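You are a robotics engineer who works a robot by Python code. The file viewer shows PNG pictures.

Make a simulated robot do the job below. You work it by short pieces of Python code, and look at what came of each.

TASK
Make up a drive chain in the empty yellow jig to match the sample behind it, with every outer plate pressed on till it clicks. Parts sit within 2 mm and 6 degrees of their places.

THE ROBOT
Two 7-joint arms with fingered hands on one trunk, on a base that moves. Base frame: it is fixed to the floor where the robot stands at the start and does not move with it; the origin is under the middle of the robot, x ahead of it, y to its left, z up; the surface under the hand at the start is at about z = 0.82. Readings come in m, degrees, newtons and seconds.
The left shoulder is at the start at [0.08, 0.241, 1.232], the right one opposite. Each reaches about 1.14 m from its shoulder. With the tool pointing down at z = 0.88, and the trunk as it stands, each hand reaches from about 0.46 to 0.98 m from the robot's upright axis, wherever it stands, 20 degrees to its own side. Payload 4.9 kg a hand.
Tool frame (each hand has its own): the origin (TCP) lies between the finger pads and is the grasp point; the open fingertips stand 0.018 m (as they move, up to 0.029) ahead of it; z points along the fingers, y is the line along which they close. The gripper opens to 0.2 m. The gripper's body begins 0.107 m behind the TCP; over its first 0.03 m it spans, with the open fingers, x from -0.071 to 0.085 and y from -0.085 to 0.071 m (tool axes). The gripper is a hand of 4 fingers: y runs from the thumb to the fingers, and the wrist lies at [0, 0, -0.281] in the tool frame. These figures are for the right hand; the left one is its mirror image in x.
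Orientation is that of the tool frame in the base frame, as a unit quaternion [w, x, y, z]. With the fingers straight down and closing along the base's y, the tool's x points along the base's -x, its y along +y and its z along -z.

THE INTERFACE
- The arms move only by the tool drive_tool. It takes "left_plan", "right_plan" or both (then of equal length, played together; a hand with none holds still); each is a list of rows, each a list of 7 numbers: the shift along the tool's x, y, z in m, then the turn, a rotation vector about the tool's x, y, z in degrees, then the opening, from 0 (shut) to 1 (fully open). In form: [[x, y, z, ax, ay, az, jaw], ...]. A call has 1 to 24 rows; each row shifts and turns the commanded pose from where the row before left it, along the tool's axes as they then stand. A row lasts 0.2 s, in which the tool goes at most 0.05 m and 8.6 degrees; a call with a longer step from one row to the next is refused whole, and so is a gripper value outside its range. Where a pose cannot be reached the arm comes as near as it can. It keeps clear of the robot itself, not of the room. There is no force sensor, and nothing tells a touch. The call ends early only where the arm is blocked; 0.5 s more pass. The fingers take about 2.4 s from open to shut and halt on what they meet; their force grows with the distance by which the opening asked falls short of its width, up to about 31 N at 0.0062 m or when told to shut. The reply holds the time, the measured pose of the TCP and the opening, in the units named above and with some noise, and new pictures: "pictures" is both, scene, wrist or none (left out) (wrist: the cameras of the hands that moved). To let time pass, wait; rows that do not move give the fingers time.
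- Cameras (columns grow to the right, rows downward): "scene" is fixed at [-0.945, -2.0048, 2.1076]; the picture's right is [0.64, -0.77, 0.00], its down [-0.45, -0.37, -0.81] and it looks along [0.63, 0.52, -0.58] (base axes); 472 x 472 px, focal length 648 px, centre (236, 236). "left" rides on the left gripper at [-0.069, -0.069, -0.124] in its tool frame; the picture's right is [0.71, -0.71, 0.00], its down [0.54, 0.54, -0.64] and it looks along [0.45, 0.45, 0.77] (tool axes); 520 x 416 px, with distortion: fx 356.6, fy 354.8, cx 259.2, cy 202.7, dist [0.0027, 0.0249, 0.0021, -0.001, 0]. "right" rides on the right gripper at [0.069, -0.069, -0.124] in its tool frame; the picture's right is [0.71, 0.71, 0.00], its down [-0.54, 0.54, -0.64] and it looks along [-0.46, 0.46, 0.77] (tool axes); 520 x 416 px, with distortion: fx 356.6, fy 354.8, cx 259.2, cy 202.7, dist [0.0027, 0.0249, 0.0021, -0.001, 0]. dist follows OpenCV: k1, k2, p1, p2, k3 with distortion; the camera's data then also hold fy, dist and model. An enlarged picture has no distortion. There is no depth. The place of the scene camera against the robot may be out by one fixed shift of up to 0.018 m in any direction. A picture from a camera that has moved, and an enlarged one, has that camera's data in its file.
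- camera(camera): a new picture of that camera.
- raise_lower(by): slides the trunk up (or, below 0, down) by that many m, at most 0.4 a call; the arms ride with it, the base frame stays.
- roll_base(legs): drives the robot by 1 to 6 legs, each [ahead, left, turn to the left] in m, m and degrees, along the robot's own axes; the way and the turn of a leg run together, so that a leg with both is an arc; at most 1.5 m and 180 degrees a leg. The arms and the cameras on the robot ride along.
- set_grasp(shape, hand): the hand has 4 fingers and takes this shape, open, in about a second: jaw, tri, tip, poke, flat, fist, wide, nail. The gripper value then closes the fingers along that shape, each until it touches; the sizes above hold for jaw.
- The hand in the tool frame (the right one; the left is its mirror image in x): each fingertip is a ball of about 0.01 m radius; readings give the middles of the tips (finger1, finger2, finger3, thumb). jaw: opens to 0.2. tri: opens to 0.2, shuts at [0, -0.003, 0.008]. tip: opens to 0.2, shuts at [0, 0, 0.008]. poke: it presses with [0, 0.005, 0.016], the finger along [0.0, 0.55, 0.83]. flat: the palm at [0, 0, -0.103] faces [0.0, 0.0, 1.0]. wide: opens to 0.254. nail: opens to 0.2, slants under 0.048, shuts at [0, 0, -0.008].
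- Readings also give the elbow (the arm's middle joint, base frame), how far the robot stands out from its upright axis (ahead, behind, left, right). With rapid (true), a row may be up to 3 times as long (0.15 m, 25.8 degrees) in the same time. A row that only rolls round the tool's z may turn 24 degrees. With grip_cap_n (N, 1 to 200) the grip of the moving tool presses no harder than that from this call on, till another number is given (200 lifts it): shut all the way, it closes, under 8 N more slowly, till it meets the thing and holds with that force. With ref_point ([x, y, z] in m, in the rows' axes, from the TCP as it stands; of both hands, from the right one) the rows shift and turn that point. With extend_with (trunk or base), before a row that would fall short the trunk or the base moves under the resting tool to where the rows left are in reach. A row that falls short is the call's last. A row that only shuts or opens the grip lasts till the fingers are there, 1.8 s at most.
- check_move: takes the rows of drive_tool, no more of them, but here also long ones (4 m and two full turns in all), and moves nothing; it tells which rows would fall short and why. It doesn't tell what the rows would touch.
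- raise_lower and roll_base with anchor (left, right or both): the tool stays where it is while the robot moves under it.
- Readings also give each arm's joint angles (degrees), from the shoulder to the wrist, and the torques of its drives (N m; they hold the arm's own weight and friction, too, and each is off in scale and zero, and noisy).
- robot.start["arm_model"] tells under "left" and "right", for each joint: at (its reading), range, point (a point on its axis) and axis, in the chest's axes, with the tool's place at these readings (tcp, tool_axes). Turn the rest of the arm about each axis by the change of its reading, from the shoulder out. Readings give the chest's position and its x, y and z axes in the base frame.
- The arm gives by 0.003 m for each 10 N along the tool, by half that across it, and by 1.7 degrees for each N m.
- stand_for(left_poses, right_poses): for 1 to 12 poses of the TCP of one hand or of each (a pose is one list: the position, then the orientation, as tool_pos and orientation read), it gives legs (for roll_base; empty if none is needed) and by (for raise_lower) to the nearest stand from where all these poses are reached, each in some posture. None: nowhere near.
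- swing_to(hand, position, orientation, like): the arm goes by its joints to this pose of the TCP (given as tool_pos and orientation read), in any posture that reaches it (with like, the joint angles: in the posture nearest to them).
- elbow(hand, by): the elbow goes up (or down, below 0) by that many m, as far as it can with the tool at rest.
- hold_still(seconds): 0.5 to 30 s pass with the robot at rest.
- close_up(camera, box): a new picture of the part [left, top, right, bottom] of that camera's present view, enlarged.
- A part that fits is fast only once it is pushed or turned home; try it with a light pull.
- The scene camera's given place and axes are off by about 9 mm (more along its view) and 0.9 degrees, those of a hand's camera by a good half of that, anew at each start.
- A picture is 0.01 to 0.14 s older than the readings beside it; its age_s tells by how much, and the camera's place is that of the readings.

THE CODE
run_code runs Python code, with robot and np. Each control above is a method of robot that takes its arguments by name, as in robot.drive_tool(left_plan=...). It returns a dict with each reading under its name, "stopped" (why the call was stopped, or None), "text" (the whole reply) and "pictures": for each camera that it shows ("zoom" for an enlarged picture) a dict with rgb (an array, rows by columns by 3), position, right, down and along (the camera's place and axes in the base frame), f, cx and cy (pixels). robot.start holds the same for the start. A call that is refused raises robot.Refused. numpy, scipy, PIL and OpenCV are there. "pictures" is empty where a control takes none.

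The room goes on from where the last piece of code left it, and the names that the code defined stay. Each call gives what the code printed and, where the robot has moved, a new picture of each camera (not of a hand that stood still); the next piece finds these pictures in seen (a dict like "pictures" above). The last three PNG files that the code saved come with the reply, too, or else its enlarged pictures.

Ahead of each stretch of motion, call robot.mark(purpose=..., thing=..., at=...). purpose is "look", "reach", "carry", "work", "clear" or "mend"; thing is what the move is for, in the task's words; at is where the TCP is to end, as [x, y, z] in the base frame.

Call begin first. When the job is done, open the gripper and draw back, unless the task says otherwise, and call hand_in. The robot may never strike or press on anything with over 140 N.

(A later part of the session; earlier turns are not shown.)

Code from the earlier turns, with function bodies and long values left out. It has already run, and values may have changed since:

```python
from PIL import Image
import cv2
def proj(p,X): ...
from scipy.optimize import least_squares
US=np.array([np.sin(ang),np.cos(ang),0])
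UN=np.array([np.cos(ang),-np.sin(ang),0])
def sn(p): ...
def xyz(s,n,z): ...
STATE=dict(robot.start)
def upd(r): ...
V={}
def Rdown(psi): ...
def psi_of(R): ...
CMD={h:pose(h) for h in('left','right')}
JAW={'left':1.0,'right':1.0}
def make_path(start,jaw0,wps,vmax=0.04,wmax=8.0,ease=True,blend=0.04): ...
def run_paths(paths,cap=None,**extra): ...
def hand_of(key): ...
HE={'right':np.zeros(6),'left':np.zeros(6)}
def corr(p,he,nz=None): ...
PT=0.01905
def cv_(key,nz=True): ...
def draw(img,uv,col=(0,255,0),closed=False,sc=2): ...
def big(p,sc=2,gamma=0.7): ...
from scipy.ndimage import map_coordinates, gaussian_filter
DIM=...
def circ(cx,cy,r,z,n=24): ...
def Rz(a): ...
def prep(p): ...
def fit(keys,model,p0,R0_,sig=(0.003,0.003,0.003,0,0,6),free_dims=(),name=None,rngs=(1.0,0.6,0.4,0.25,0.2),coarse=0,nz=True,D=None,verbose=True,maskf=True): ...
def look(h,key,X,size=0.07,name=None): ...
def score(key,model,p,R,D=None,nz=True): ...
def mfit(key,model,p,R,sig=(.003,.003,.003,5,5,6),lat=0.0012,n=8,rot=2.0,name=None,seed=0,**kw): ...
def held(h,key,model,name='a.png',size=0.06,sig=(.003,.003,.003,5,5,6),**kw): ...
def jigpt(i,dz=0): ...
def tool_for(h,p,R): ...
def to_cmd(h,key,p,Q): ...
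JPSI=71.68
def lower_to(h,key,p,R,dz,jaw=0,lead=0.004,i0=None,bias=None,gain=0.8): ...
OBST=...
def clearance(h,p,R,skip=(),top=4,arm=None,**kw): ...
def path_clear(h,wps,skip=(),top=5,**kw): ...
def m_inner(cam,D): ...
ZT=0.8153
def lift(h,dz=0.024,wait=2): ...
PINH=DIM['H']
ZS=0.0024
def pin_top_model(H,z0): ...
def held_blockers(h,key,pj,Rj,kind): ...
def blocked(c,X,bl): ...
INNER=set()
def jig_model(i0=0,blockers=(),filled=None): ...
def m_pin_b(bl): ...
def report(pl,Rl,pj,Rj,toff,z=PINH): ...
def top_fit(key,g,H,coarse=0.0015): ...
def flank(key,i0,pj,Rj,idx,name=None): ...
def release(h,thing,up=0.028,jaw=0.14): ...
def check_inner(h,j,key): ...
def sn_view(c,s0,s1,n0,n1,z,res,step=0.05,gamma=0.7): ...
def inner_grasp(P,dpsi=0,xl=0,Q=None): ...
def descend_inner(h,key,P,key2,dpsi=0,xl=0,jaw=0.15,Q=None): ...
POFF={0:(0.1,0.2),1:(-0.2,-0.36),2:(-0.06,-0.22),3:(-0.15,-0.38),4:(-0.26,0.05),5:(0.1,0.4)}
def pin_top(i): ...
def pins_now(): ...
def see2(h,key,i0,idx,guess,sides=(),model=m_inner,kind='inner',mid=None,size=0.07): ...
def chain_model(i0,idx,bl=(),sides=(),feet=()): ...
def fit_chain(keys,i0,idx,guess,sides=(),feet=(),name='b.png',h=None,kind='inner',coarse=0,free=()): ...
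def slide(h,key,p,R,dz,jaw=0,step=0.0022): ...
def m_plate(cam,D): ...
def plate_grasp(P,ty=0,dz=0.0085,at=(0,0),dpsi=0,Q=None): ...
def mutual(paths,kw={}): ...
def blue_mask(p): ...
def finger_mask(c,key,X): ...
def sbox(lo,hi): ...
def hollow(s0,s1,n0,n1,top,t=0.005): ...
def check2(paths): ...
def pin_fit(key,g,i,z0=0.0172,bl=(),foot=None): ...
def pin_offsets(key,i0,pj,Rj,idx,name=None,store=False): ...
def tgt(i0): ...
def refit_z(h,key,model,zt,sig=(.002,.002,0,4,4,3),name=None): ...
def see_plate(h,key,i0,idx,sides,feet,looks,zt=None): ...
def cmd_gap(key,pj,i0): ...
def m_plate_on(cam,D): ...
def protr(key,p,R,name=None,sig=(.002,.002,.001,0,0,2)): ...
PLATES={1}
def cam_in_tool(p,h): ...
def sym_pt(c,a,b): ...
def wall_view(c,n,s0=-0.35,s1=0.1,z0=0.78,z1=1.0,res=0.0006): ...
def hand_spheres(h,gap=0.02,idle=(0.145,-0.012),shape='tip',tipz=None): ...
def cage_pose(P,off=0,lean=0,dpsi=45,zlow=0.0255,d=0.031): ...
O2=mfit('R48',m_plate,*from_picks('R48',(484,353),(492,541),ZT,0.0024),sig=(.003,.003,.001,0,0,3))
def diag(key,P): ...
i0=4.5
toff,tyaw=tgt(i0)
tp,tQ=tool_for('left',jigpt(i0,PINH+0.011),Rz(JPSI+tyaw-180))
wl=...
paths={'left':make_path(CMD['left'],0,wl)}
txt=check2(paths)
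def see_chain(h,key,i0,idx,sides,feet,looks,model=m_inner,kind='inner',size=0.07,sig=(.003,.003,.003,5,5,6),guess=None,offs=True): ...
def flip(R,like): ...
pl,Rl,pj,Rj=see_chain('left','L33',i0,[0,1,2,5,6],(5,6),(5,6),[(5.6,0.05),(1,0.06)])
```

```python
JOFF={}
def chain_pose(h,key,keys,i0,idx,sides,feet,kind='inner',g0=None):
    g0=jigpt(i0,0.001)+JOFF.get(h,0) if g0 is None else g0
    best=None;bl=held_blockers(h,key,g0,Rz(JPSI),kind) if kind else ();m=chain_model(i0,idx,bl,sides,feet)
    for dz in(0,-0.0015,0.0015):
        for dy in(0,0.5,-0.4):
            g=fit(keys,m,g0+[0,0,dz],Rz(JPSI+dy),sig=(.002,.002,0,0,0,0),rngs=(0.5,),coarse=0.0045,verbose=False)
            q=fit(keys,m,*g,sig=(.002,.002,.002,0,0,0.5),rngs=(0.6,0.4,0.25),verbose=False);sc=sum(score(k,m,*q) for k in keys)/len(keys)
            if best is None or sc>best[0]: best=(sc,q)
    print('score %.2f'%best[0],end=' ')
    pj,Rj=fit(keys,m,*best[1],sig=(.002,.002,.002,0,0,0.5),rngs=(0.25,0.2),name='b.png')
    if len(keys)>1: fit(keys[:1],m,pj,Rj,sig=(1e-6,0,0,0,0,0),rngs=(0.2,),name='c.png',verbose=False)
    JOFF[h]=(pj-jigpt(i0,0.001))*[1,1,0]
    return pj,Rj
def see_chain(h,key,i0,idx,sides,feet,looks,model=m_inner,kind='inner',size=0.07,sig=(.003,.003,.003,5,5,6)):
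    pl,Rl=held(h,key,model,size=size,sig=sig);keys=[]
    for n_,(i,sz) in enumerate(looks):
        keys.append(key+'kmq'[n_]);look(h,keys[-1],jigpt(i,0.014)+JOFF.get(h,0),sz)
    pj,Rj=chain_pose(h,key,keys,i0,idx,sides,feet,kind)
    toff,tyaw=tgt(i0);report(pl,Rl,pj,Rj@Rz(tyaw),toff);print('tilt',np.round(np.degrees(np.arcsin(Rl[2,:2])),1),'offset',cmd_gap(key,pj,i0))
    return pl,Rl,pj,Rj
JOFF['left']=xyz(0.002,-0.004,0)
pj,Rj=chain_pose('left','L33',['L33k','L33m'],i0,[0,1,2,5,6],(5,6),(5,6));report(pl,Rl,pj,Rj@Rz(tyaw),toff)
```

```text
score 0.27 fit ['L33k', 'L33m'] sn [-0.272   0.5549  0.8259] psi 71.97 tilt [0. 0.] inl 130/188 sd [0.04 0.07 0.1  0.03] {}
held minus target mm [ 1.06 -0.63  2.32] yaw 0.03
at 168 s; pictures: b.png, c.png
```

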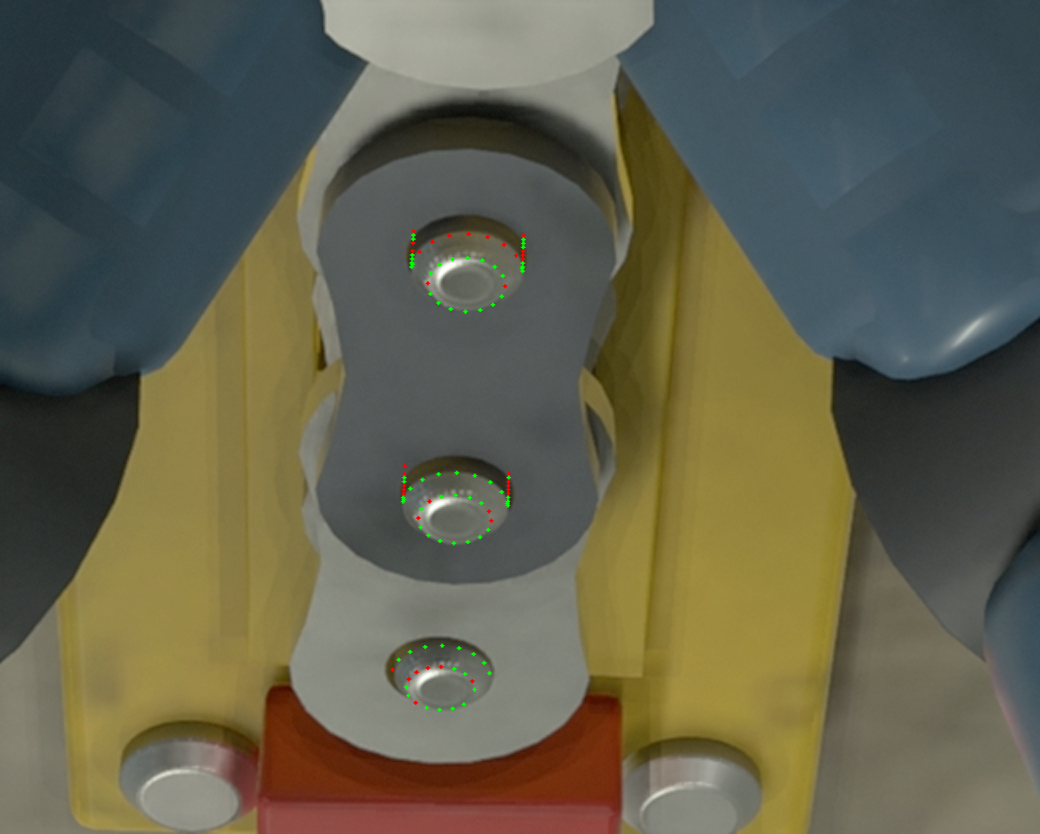

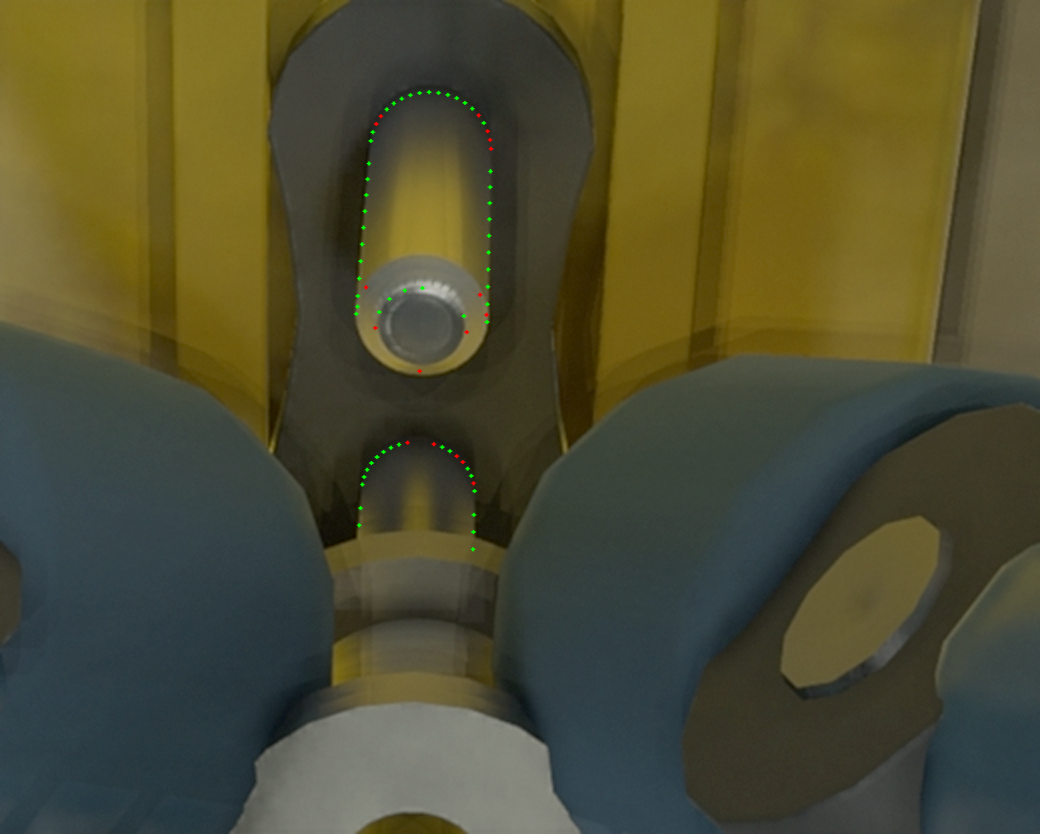

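```python
def top_model(H,z0,bl=()):
    def m(cam,D):
        v=cam[:2]/np.linalg.norm(cam[:2]);tanv=np.linalg.norm(cam[:2])/(cam[2]-H);w=np.array([-v[1],v[0]])
        Ps=[];Ts=[];Ok=[]
        p,t,nn=circ(0,0,D['r'],H-D['ch'],40);Ps.append(p);Ts.append(t);Ok.append((nn@v>-0.35)|(tanv<0.6))
        p,t,nn=circ(0,0,D['rt'],H,20);Ps.append(p);Ts.append(t);Ok.append((nn@v<-0.4)&(tanv>=0.6))
        if z0<H-0.003:
            for sg in(1,-1):
                zz=np.linspace(z0,H-D['ch']-0.0003,6);Ps.append(np.c_[np.tile(sg*D['r']*w,(6,1)),zz]);Ts.append(np.tile([0,0,1.],(6,1)));Ok.append(np.ones(6,bool))
        P=np.vstack(Ps);return P,np.vstack(Ts),np.concatenate(Ok)&~blocked(cam,P,bl)
    return m
def grad_of(key,sg):
    p=V[key];k='g%.1f'%sg
    if k not in p:
        lab=prep(p);sm=np.stack([gaussian_filter(lab[...,i],sg) for i in range(3)],-1);p[k]=np.gradient(sm,axis=(0,1))
    return p[k]
def find_top(key,g,i,rng=0.0015,bl=()):
    H=pin_top(i);covered=(i//2 in INNER);z0=H if (i in(0,13) and covered) or (i+1)//2 in PLATES else (0.0172 if covered else 0.012)
    m=top_model(H,z0,bl);c=cv_(key);P,T,ok=m(c['position']-g,DIM);X=P[ok]+g;T=T[ok];ok=~finger_mask(c,key,X) if V[key]['state'][hand_of(key)+'_shape']!='tip' else np.ones(len(X),bool)
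    if ok.sum()<12: return None,0
    X=X[ok];T=T[ok];gy,gx=grad_of(key,1.0);uv=proj(c,X);tv=proj(c,X+T*1e-4)-uv;tv/=np.linalg.norm(tv,axis=1)[:,None]
    if (uv<3).any() or (uv[:,0]>517).any() or (uv[:,1]>413).any(): return None,0
    J=[(proj(c,X+e*1e-3)-uv)/1e-3 for e in np.eye(3)[:2]];gg=np.arange(-rng,rng+1e-9,0.00006);A,B=[q.ravel() for q in np.meshgrid(gg,gg)]
    U=uv[None]+A[:,None,None]*J[0]+B[:,None,None]*J[1];iu=np.clip(U[...,0].astype(int),0,519);iv=np.clip(U[...,1].astype(int),0,gx.shape[0]-1)
    gn=np.linalg.norm(gx[iv,iu]*-tv[None,:,1,None]+gy[iv,iu]*tv[None,:,0,None],axis=-1);gt=np.linalg.norm(gx[iv,iu]*tv[None,:,0,None]+gy[iv,iu]*tv[None,:,1,None],axis=-1)
    sc=np.sqrt(np.maximum(gn-gt,0)).mean(1);k=sc.argmax()
    return g+[A[k],B[k],0],float(sc[k]/np.median(sc))
def chain_pts(keys,i0,idx,pj,Rj,rng=0.0015,name='b.png',sz=0.002,show=True):
    obs=[];ims={k:big(V[k]) for k in keys}
    for i in idx:
        g=pj+Rj@np.r_[(i-i0)*PT+POFF.get(i,(0,0))[0]*1e-3,POFF.get(i,(0,0))[1]*1e-3,0]
        for k in keys:
            p,sc=find_top(k,g,i,rng)
            if p is not None:
                top=p+[0,0,pin_top(i)];o=cv_(k)['position'];obs.append((i,o,(top-o)/np.linalg.norm(top-o),sc))
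                for r_,z_ in((DIM['rt'],0),(DIM['r'],-DIM['ch'])): draw(ims[k],proj(cv_(k),circ(top[0],top[1],r_,top[2]+z_,32)[0]),(255,0,255),True)
                break
    def res(x):
        R=Rz(x[3])@Rj;out=[]
        for i,o,d,sc in obs:
            top=pj+x[:3]*1e-3+R@np.r_[(i-i0)*PT+POFF.get(i,(0,0))[0]*1e-3,POFF.get(i,(0,0))[1]*1e-3,pin_top(i)];q=o+d*(top[2]-o[2])/d[2];out+=list((R.T@(q-top))[:2]*1e3)
        return np.r_[out,x[2]*0.15/(sz*1e3),(psi_of(R)-JPSI)*0.15/0.5]
    s=least_squares(res,np.zeros(4),loss='soft_l1',f_scale=0.15);x=s.x
    print('pins',[(o[0],tuple(np.round(e,2).tolist()),round(o[3],1)) for o,e in zip(obs,s.fun[:-2].reshape(-1,2))])
    if show: Image.fromarray(np.hstack([cv2.resize(ims[k],None,fx=0.75,fy=0.75,interpolation=cv2.INTER_AREA) for k in keys])).save(name)
    chain_pts.res={o[0]:e for o,e in zip(obs,s.fun[:-2].reshape(-1,2))}
    return pj+x[:3]*1e-3,Rz(x[3])@Rj
pj2,Rj2=chain_pts(['L33k','L33m'],i0,[0,1,2,6],pj,Rj);print(sn(pj2),psi_of(Rj2));report(pl,Rl,pj2,Rj2@Rz(tyaw),toff)
q=chain_pts(['L32k','L32m'],i0,[0,1,5,6],xyz(-0.2713,0.5558,0.8254),Rz(72),name='c.png');print(sn(q[0]),psi_of(q[1]))
```

```text
pins [(0, (0.62, -0.1), 2.6), (1, (-0.27, 0.09), 3.0), (2, (-0.05, 0.01), 2.7), (6, (0.03, -0.0), 3.7)]
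[-0.27183905  0.55489199  0.8258129 ] 72.03593474620364
held minus target mm [ 0.88 -0.62  2.4 ] yaw -0.04
pins [(0, (0.25, -0.07), 2.6), (1, (-0.35, 0.06), 2.9), (5, (-0.02, 0.02), 3.6), (6, (0.03, -0.02), 3.9)]
[-0.27181156  0.55584001  0.82455962] 72.06088783732292
at 168 s; pictures: b.png, c.png
```

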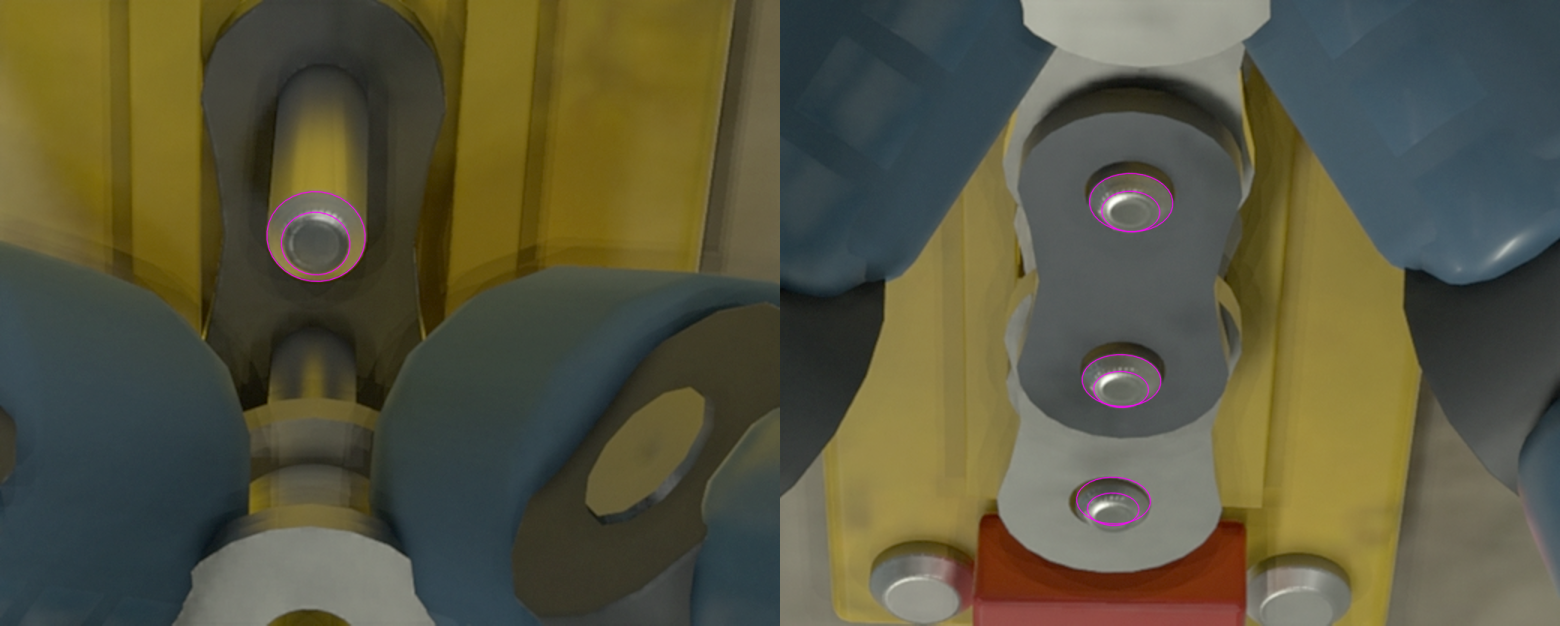

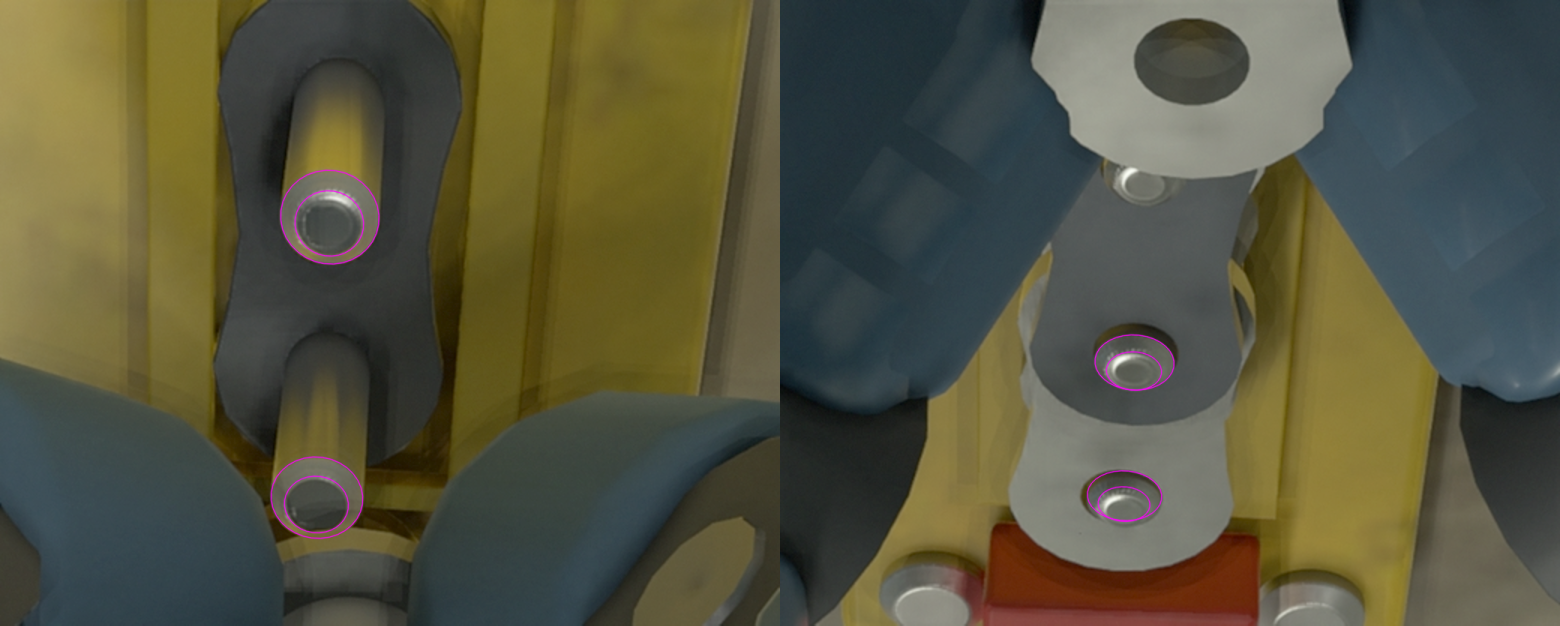

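```python
def see_chain(h,key,i0,idx,looks,model=m_inner,size=0.07,sig=(.003,.003,.003,5,5,6),rng=0.003):
    pl,Rl=held(h,key,model,size=size,sig=sig);keys=[]
    for n_,(i,sz) in enumerate(looks):
        keys.append(key+'kmq'[n_]);look(h,keys[-1],jigpt(i,0.018)+JOFF.get(h,0),sz)
    pj,Rj=chain_pts(keys,i0,idx,jigpt(i0,0.001)+JOFF.get(h,0),Rz(JPSI),rng,show=False)
    pj,Rj=chain_pts(keys,i0,idx,pj,Rj,0.001);JOFF[h]=(pj-jigpt(i0,0.001))*[1,1,0]
    toff,tyaw=tgt(i0);report(pl,Rl,pj,Rj@Rz(tyaw),toff);print('jig',np.round(sn(pj),4),'%.2f'%psi_of(Rj),'tilt',np.round(np.degrees(np.arcsin(Rl[2,:2])),1),'offset',cmd_gap(key,pj,i0))
    return pl,Rl,pj,Rj
POFF[1]=(0.2,-0.4);pj,Rj=pj2,Rj2
robot.mark(purpose='work',thing='inner link onto its pins',at=list(CMD['left'][0]-[0,0,0.015]))
r=slide('left','L33',pj+Rj@toff*1+Rj@[0.0002,-0.0001,0],flip(Rj@Rz(tyaw),Rl),PINH-0.004);print(r['left_fingertips'])
pl,Rl,pj,Rj=see_chain('left','L34',i0,[1,2,6],[(5.8,0.05),(1.3,0.06)])
```

```text
left t 169.2 sn [-0.2696  0.5577  0.8622] err mm [0.  0.3 2.6] deg [0.03 0.26 0.06] gap 0.0245 j [32.2, 78.7, -92.6, 112.2, 78.8, -91.4, -52.1]
[[-0.0192, -0.0003, 0.0066], [-0.0001, 0.0211, 0.007], [0.0203, -0.0004, 0.0079], [-0.0002, -0.0194, 0.0072]]
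score 0.81 fit ['L34'] sn [-0.2697  0.5552  0.8426] psi -106.62 tilt [-0.1 -0.2] inl 121/123 sd [0.13 0.18 0.2  0.21 0.5  0.14] {}
in tool mm [-0.69  1.76 19.1 ] yaw 46.1 up [ 0.003  0.01  -1.   ] pin a top [-7.23 -4.89 -2.3 ]
pins [(1, (0.08, 0.0), 5.1), (2, (-0.11, -0.02), 7.0), (6, (0.02, 0.01), 6.4)]
pins [(1, (0.05, 0.01), 2.3), (2, (-0.06, -0.02), 2.2), (6, (0.01, 0.02), 3.0)]
held minus target mm [ 0.04 -0.04 -4.23] yaw -0.04
jig [-0.27    0.5553  0.8255] 71.89 tilt [-0.1 -0.2] offset [-1.94  3.51  1.25]
at 169 s; pictures: scene, left, a.png, b.png
```

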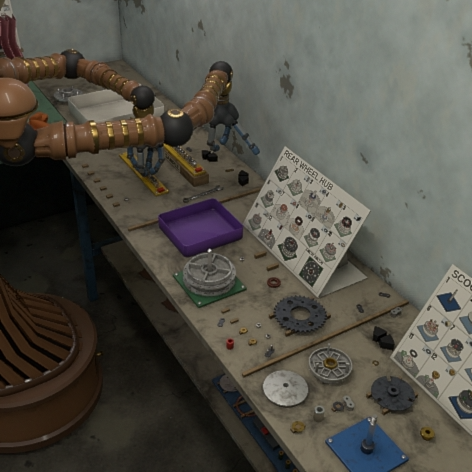

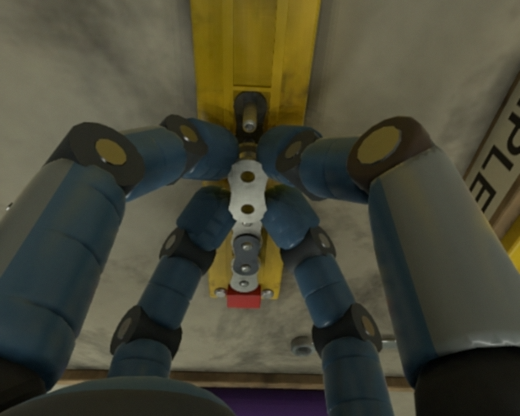

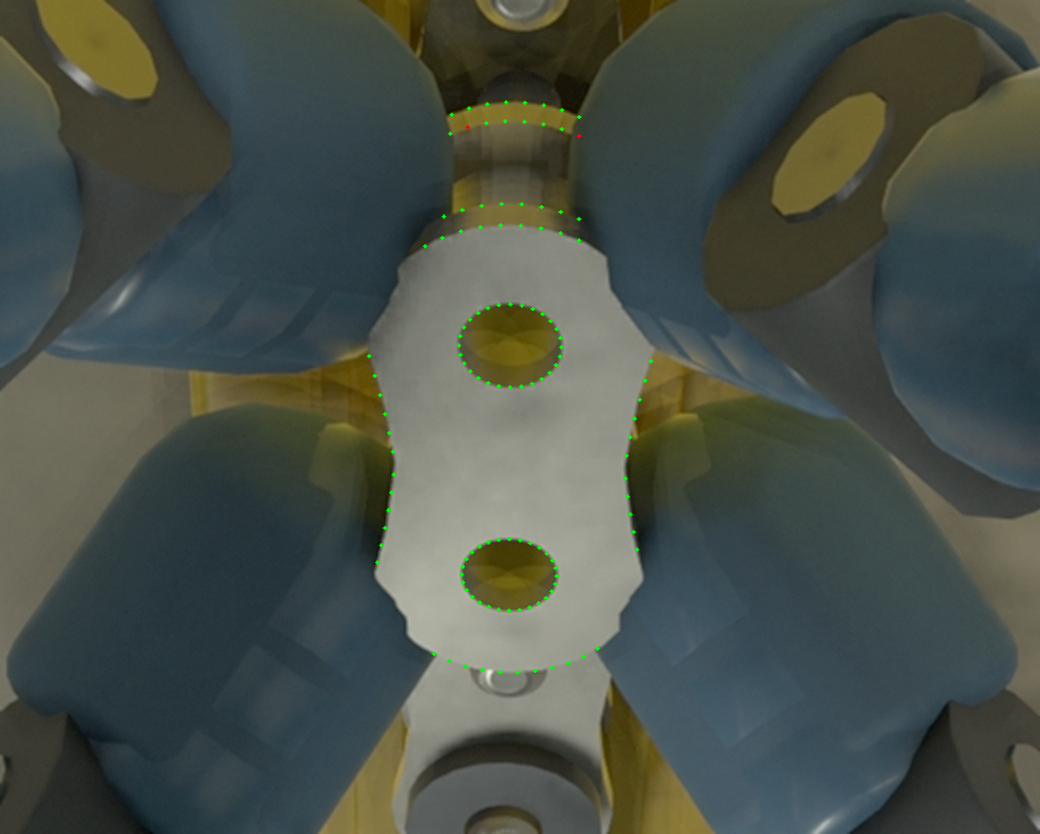

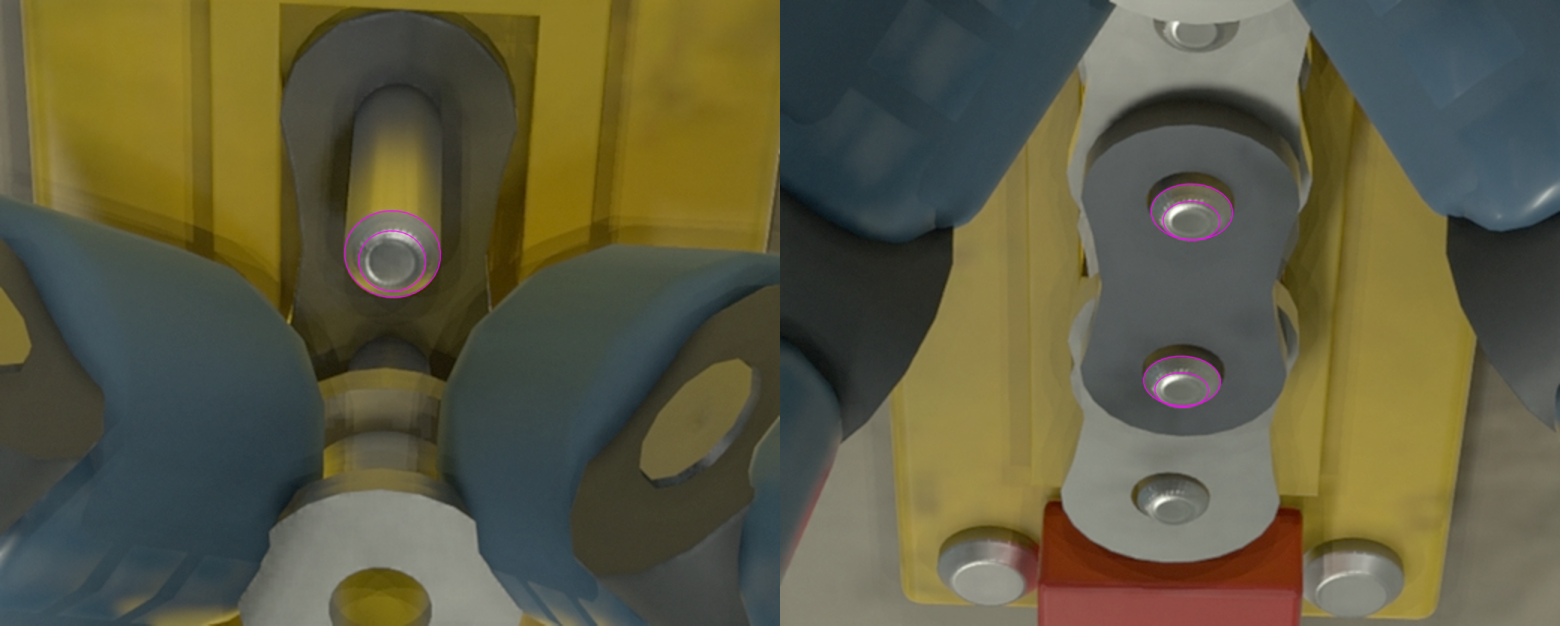

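```python
p,R=CMD['left']
run_paths({'left':[(p-[0,0,z],R,0) for z in(0.0025,0.005,0.007)]})
release('left','inner link',up=0.032,jaw=0.19)
INNER.add(2)
look('left','L35',jigpt(4.5,0.012)+JOFF['left'],0.09)
pl,Rl=mfit('L35',m_inner,jigpt(4.5,ZS+0.001)+JOFF['left'],Rz(JPSI),name='a.png',coarse=0.004)
look('left','L35k',jigpt(2,0.018)+JOFF['left'],0.07)
pj,Rj=chain_pts(['L35','L35k'],i0,[1,2,3,4,5,6],jigpt(i0,0.001)+JOFF['left'],Rz(JPSI),0.003);print('seated',np.round((Rj.T@(pl-pj)-[0,0,ZS])*1e3,2))
```

```text
left t 170.2 sn [-0.2703  0.5584  0.8548] err mm [ 0.5 -0.6  2.2] deg [0.03 0.26 0.06] gap 0.0245 j [32.1, 78.2, -93.1, 112.0, 78.1, -91.1, -52.1]
left t 172.4 sn [-0.2694  0.558   0.8872] err mm [0.4 0.4 2.6] deg [-0.03  0.16  0.06] gap 0.0383 j [32.1, 80.6, -90.7, 112.9, 81.2, -92.5, -51.5]
score 0.67 fit ['L35'] sn [-0.2718  0.5564  0.8263] psi 72.46 tilt [-0.2 -0.1] inl 127/152 sd [0.1  0.2  0.29 0.26 0.36 0.16] {}
pins [(1, (0.02, -0.04), 4.2), (2, (0.05, 0.01), 4.7), (3, (-0.56, 0.24), 3.6), (4, (3.79, -0.33), 3.3), (5, (-0.05, -0.0), 4.3), (6, (-0.02, 0.05), 4.3)]
seated [0.66 0.23 0.87]
at 172 s; pictures: scene, left, a.png, b.png
```

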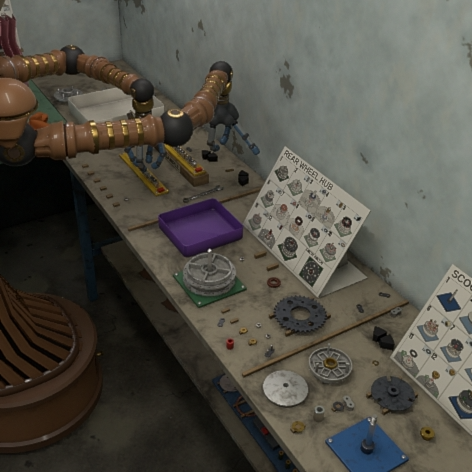

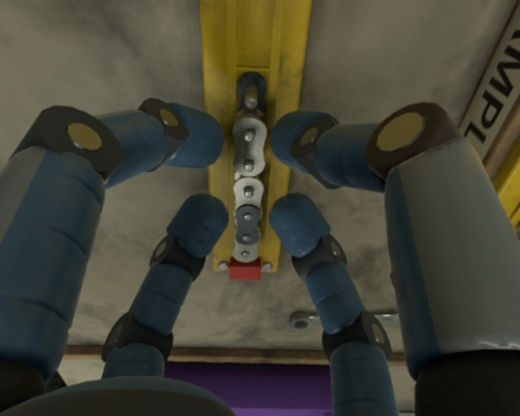

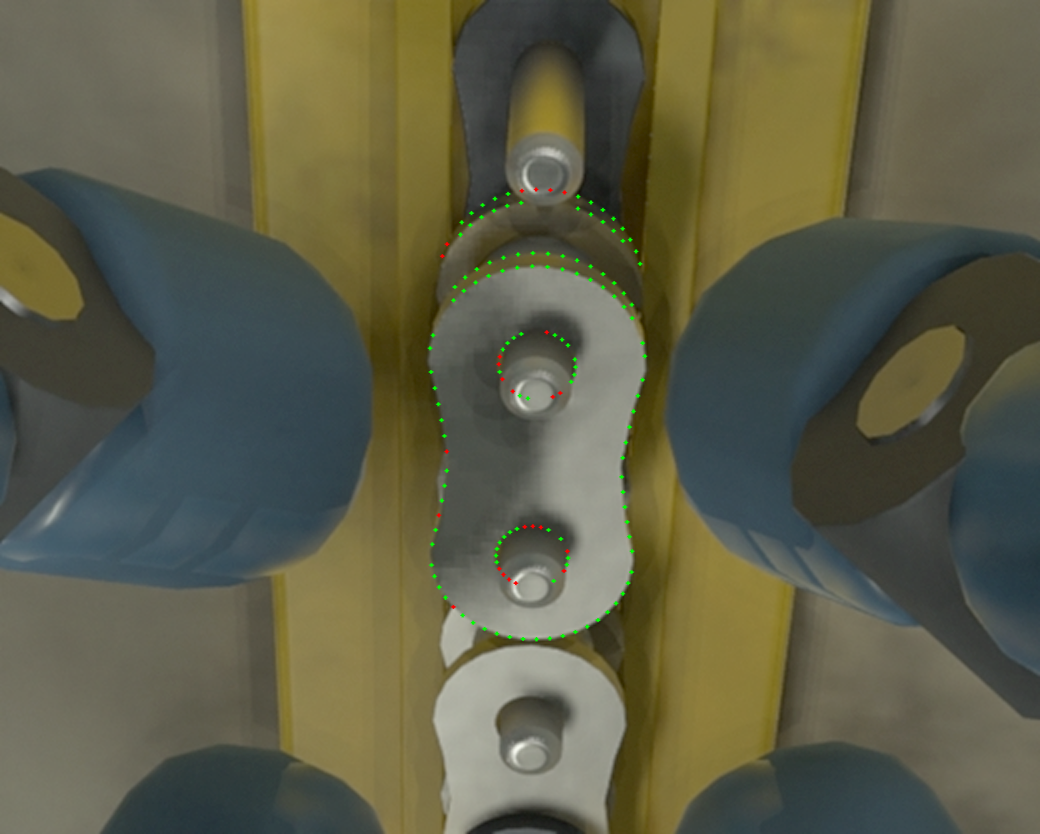

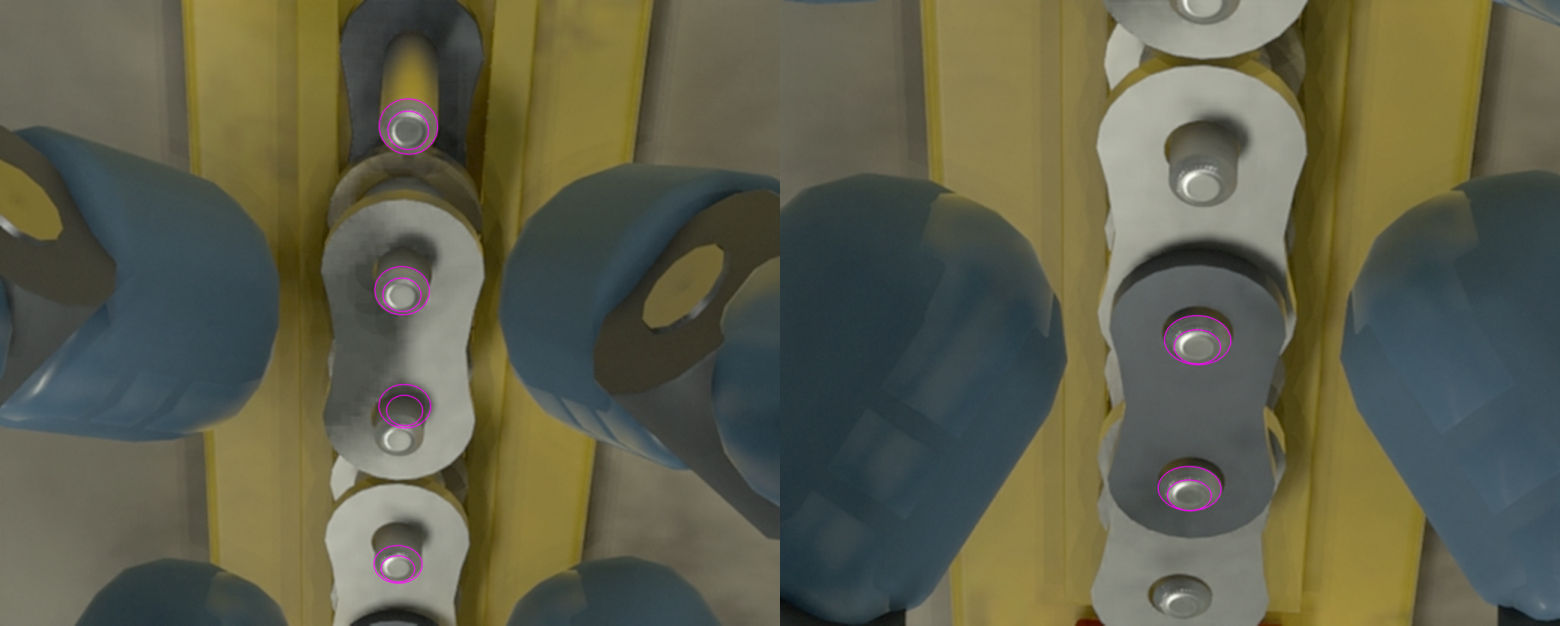

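```python
pj,Rj=chain_pts(['L35','L35k'],i0,[1,2,5,6],pj,Rj,0.001,show=False)
chain_pts(['L35k','L35'],i0,[1,2,3,4,5,6],pj,Rj,0.001);
robot.mark(purpose='reach',thing='brass outer plate',at=list(O2[0]+[0,0,0.024]))
r=upd(robot.set_grasp(shape='jaw',hand='right'));JAW['right']=1.0
look('right','R49',O2[0],0.3,'a.png')
c=corr(V['R49_n'],HE['right']);Image.fromarray(sn_view(c,-0.6,-0.1,0.7,0.96,ZT,0.0005,step=0.02)).save('c.png')
```

```text
pins [(1, (0.0, -0.02), 1.9), (2, (0.01, 0.02), 1.8), (5, (-0.05, -0.0), 1.8), (6, (0.03, 0.0), 2.2)]
pins [(1, (0.05, -0.08), 1.8), (2, (0.16, -0.05), 1.8), (3, (-0.48, 0.18), 2.3), (4, (-0.32, 0.09), 1.7), (5, (0.04, -0.05), 1.8), (6, (0.1, -0.04), 2.1)]
at 173 s; pictures: scene, right, b.png, a.png, c.png
```

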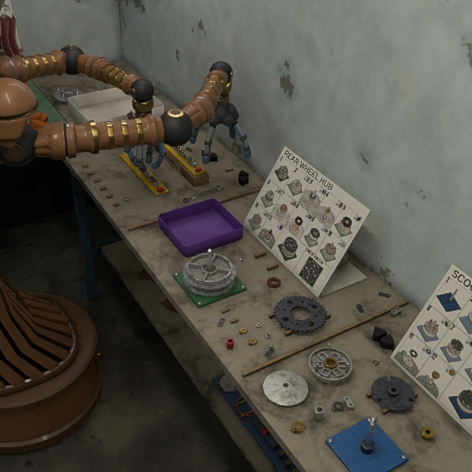

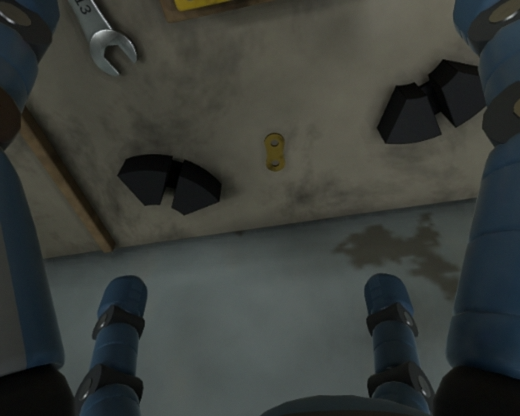

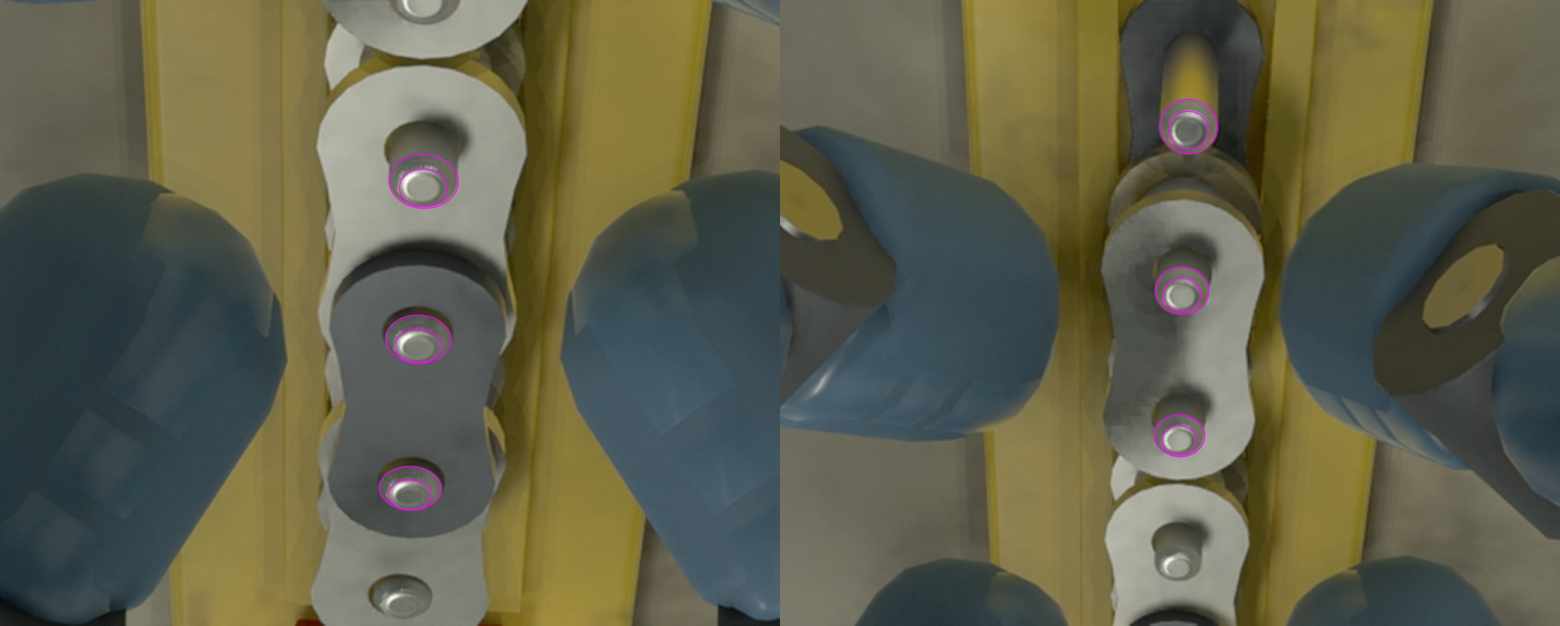

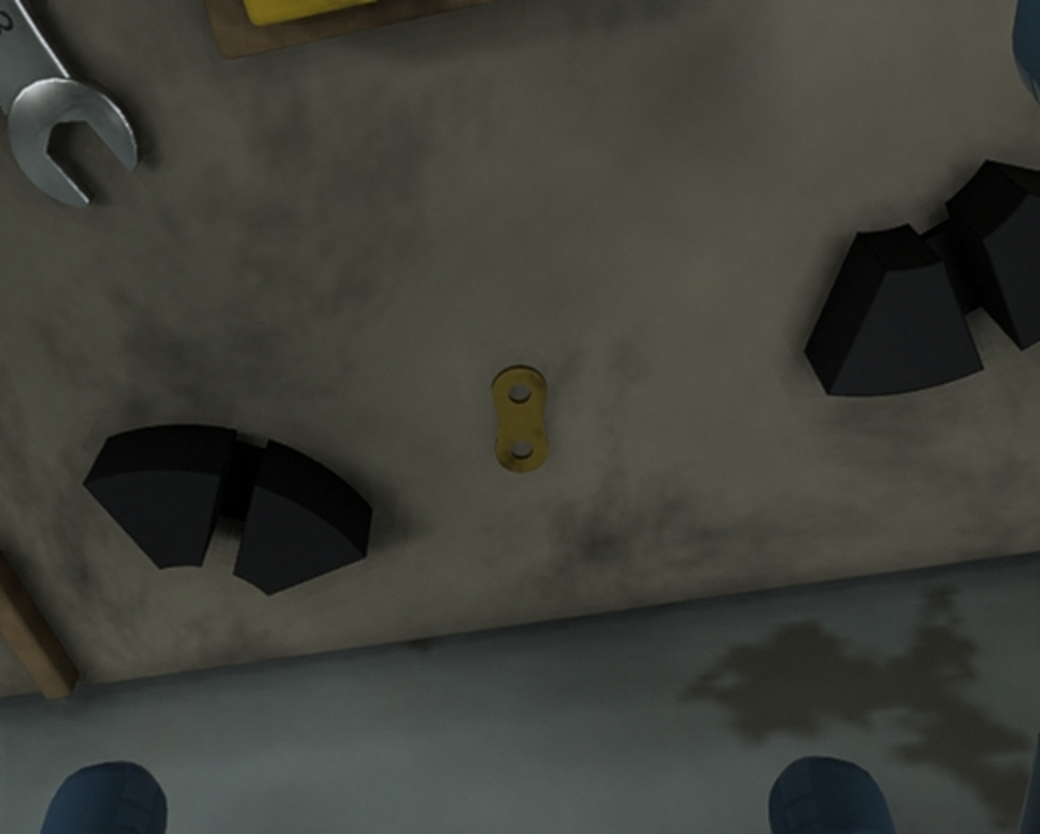

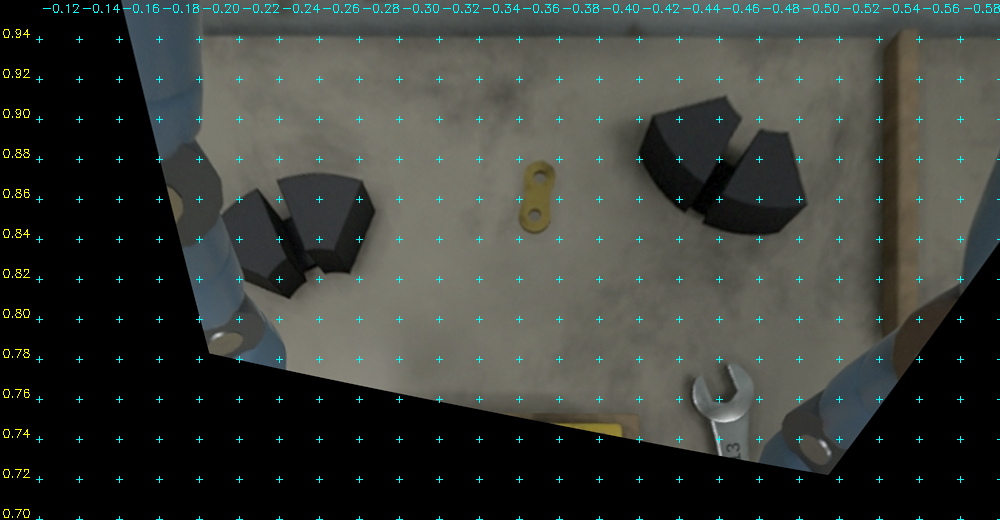

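```python
for i in(3,4): POFF[i]=tuple(np.array(POFF[i])+chain_pts.res[i]*0.8)
print(POFF)
def cyl(s,n,r,top):
    def f(P):
        d=np.c_[np.hypot(P[:,0]-s,P[:,1]-n)-r,P[:,2]-top];return np.linalg.norm(np.maximum(d,0),axis=1)+np.minimum(d.max(1),0)
    return f
def union(*fs): return lambda P:np.min([f(P) for f in fs],axis=0)
OBST['rubber1']=union(cyl(-0.268,0.84,0.022,0.837),cyl(-0.235,0.832,0.022,0.837))
OBST['rubber2']=union(cyl(-0.441,0.876,0.022,0.837),cyl(-0.474,0.863,0.023,0.837))
O2=mfit('R49',m_plate,*O2,sig=(.003,.003,.001,0,0,3))
CEN={'right':np.array([-0.0006,0.0004,0]),'left':np.array([-0.0002,0.0013,0])}
def cage_flat(h,P,zt,dpsi=45): 
    Q=Rdown(psi_of(P[1])+dpsi);return P[0]-Q@(CEN[h]+[0,0,zt]),Q
O2=(O2[0],flip(O2[1],Rz(150)))
gp,gQ=cage_flat('right',O2,0.045,-45);tp,tQ=to_cmd('right','R49',gp,gQ);print(psi_of(gQ))
wr=[(tp+[0,0,0.06]-UN*0.035,tQ,0.4),(tp+[0,0,0.035]-UN*0.012,tQ,0.125),(tp,tQ,0.125,0.011)]
wl=[(xyz(-0.24,0.56,0.93),Rdown(-50),0.19,0.025),(xyz(-0.05,0.58,0.97),Rdown(0),0.19),(xyz(0.14,0.66,0.985),Rdown(42),0.19)]
paths={'left':make_path(CMD['left'],0.19,wl),'right':make_path(CMD['right'],1.0,wr)}
print(path_clear('right',wr,shape='jaw'));print(path_clear('left',wl,shape='jaw'));print(mutual(paths,{'left':dict(shape='jaw'),'right':dict(shape='jaw')}));print(check2(paths))
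Pn=(xyz(-0.374,0.846,O2[0][2]),Rz(119-18.3));g=plate_grasp(Pn,dz=0.005)
print(clearance('right',*g,gap=0.026,shape='nail',top=6),'|',clearance('right',*g,gap=0.008,shape='nail',idle=(0.124,-0.01),top=6))
```

```text
{0: (0.0, 0.05), 1: (0.2, -0.4), 2: (0.3, -0.6), 3: (np.float64(-0.18139135977330012), np.float64(-0.5577102784318747)), 4: (np.float64(0.07229594460380939), np.float64(-0.045172654186121486)), 5: (0.24, 0.39), 6: (0.28, 0.36)}
score 0.89 fit ['R49'] sn [-0.3682  0.8603  0.8159] psi -25.78 tilt [0. 0.] inl 134/138 sd [0.45 0.22 0.81 0.51] {}
109.2185776909103
16 rows; wall 23 rubber2 25 sample chain 30 sample 40 rubber1 45
16 rows; jig pins 22 jig 39 white 74 sample 88 sample chain 91
0.09199365210587886
every row is in reach
left fingertips at the last pose, as now bent (base frame): [[0.649, -0.093, 0.978], [0.689, -0.095, 0.978], [0.691, -0.055, 0.978], [0.651, -0.052, 0.978]]
right fingertips at the last pose, as now bent (base frame): [[0.664, -0.514, 0.852], [0.803, -0.581, 0.852], [0.737, -0.721, 0.852], [0.596, -0.653, 0.852]]
table 0 rubber2 15 sample 17 wall 18 rubber1 21 strip 28 | table 0 rubber2 3 rubber1 15 sample 28 wall 29 sample chain 45
at 173 s; pictures: scene
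```

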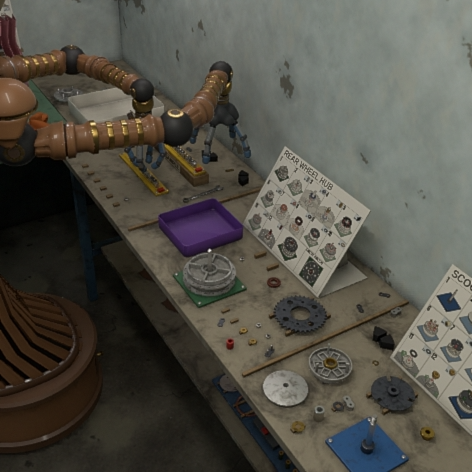

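```python
r=run_paths(paths);print(r['right_fingertips'])
look('right','R50',O2[0],0.07)
O2=mfit('R50',m_plate,*O2,sig=(.003,.003,.002,0,0,3),name='a.png',coarse=0.003)
c=robot.camera(camera='left')['pictures']['left'];c['state']=dict(STATE);V['L36_n']=c;Image.fromarray(big(c)).save('b.png')
```

```text
left t 177.3 sn [0.1419 0.6614 0.9858] err mm [1.9 1.3 0.8] deg [ 0.02  0.25 -0.06] gap 0.0383 j [63.5, 85.5, -80.3, 95.5, 86.3, -100.0, 1.5]
right t 177.3 sn [-0.3655  0.8595  0.8601] err mm [0.6 0.2 0.1] deg [-0.07  0.18  0.06] gap 0.0257 j [9.0, 83.2, -88.7, 44.8, 84.3, -86.0, -1.8]
[[0.0216, -0.0007, 0.0083], [0.0006, 0.022, 0.0081], [-0.0224, 0.0001, 0.0082], [0.0004, -0.0224, 0.0082]]
score 0.93 fit ['R50'] sn [-0.3688  0.8597  0.8156] psi 154.30 tilt [0. 0.] inl 126/128 sd [0.1  0.06 0.19 0.11] {}
at 177 s; pictures: scene, right, left, a.png, b.png
```

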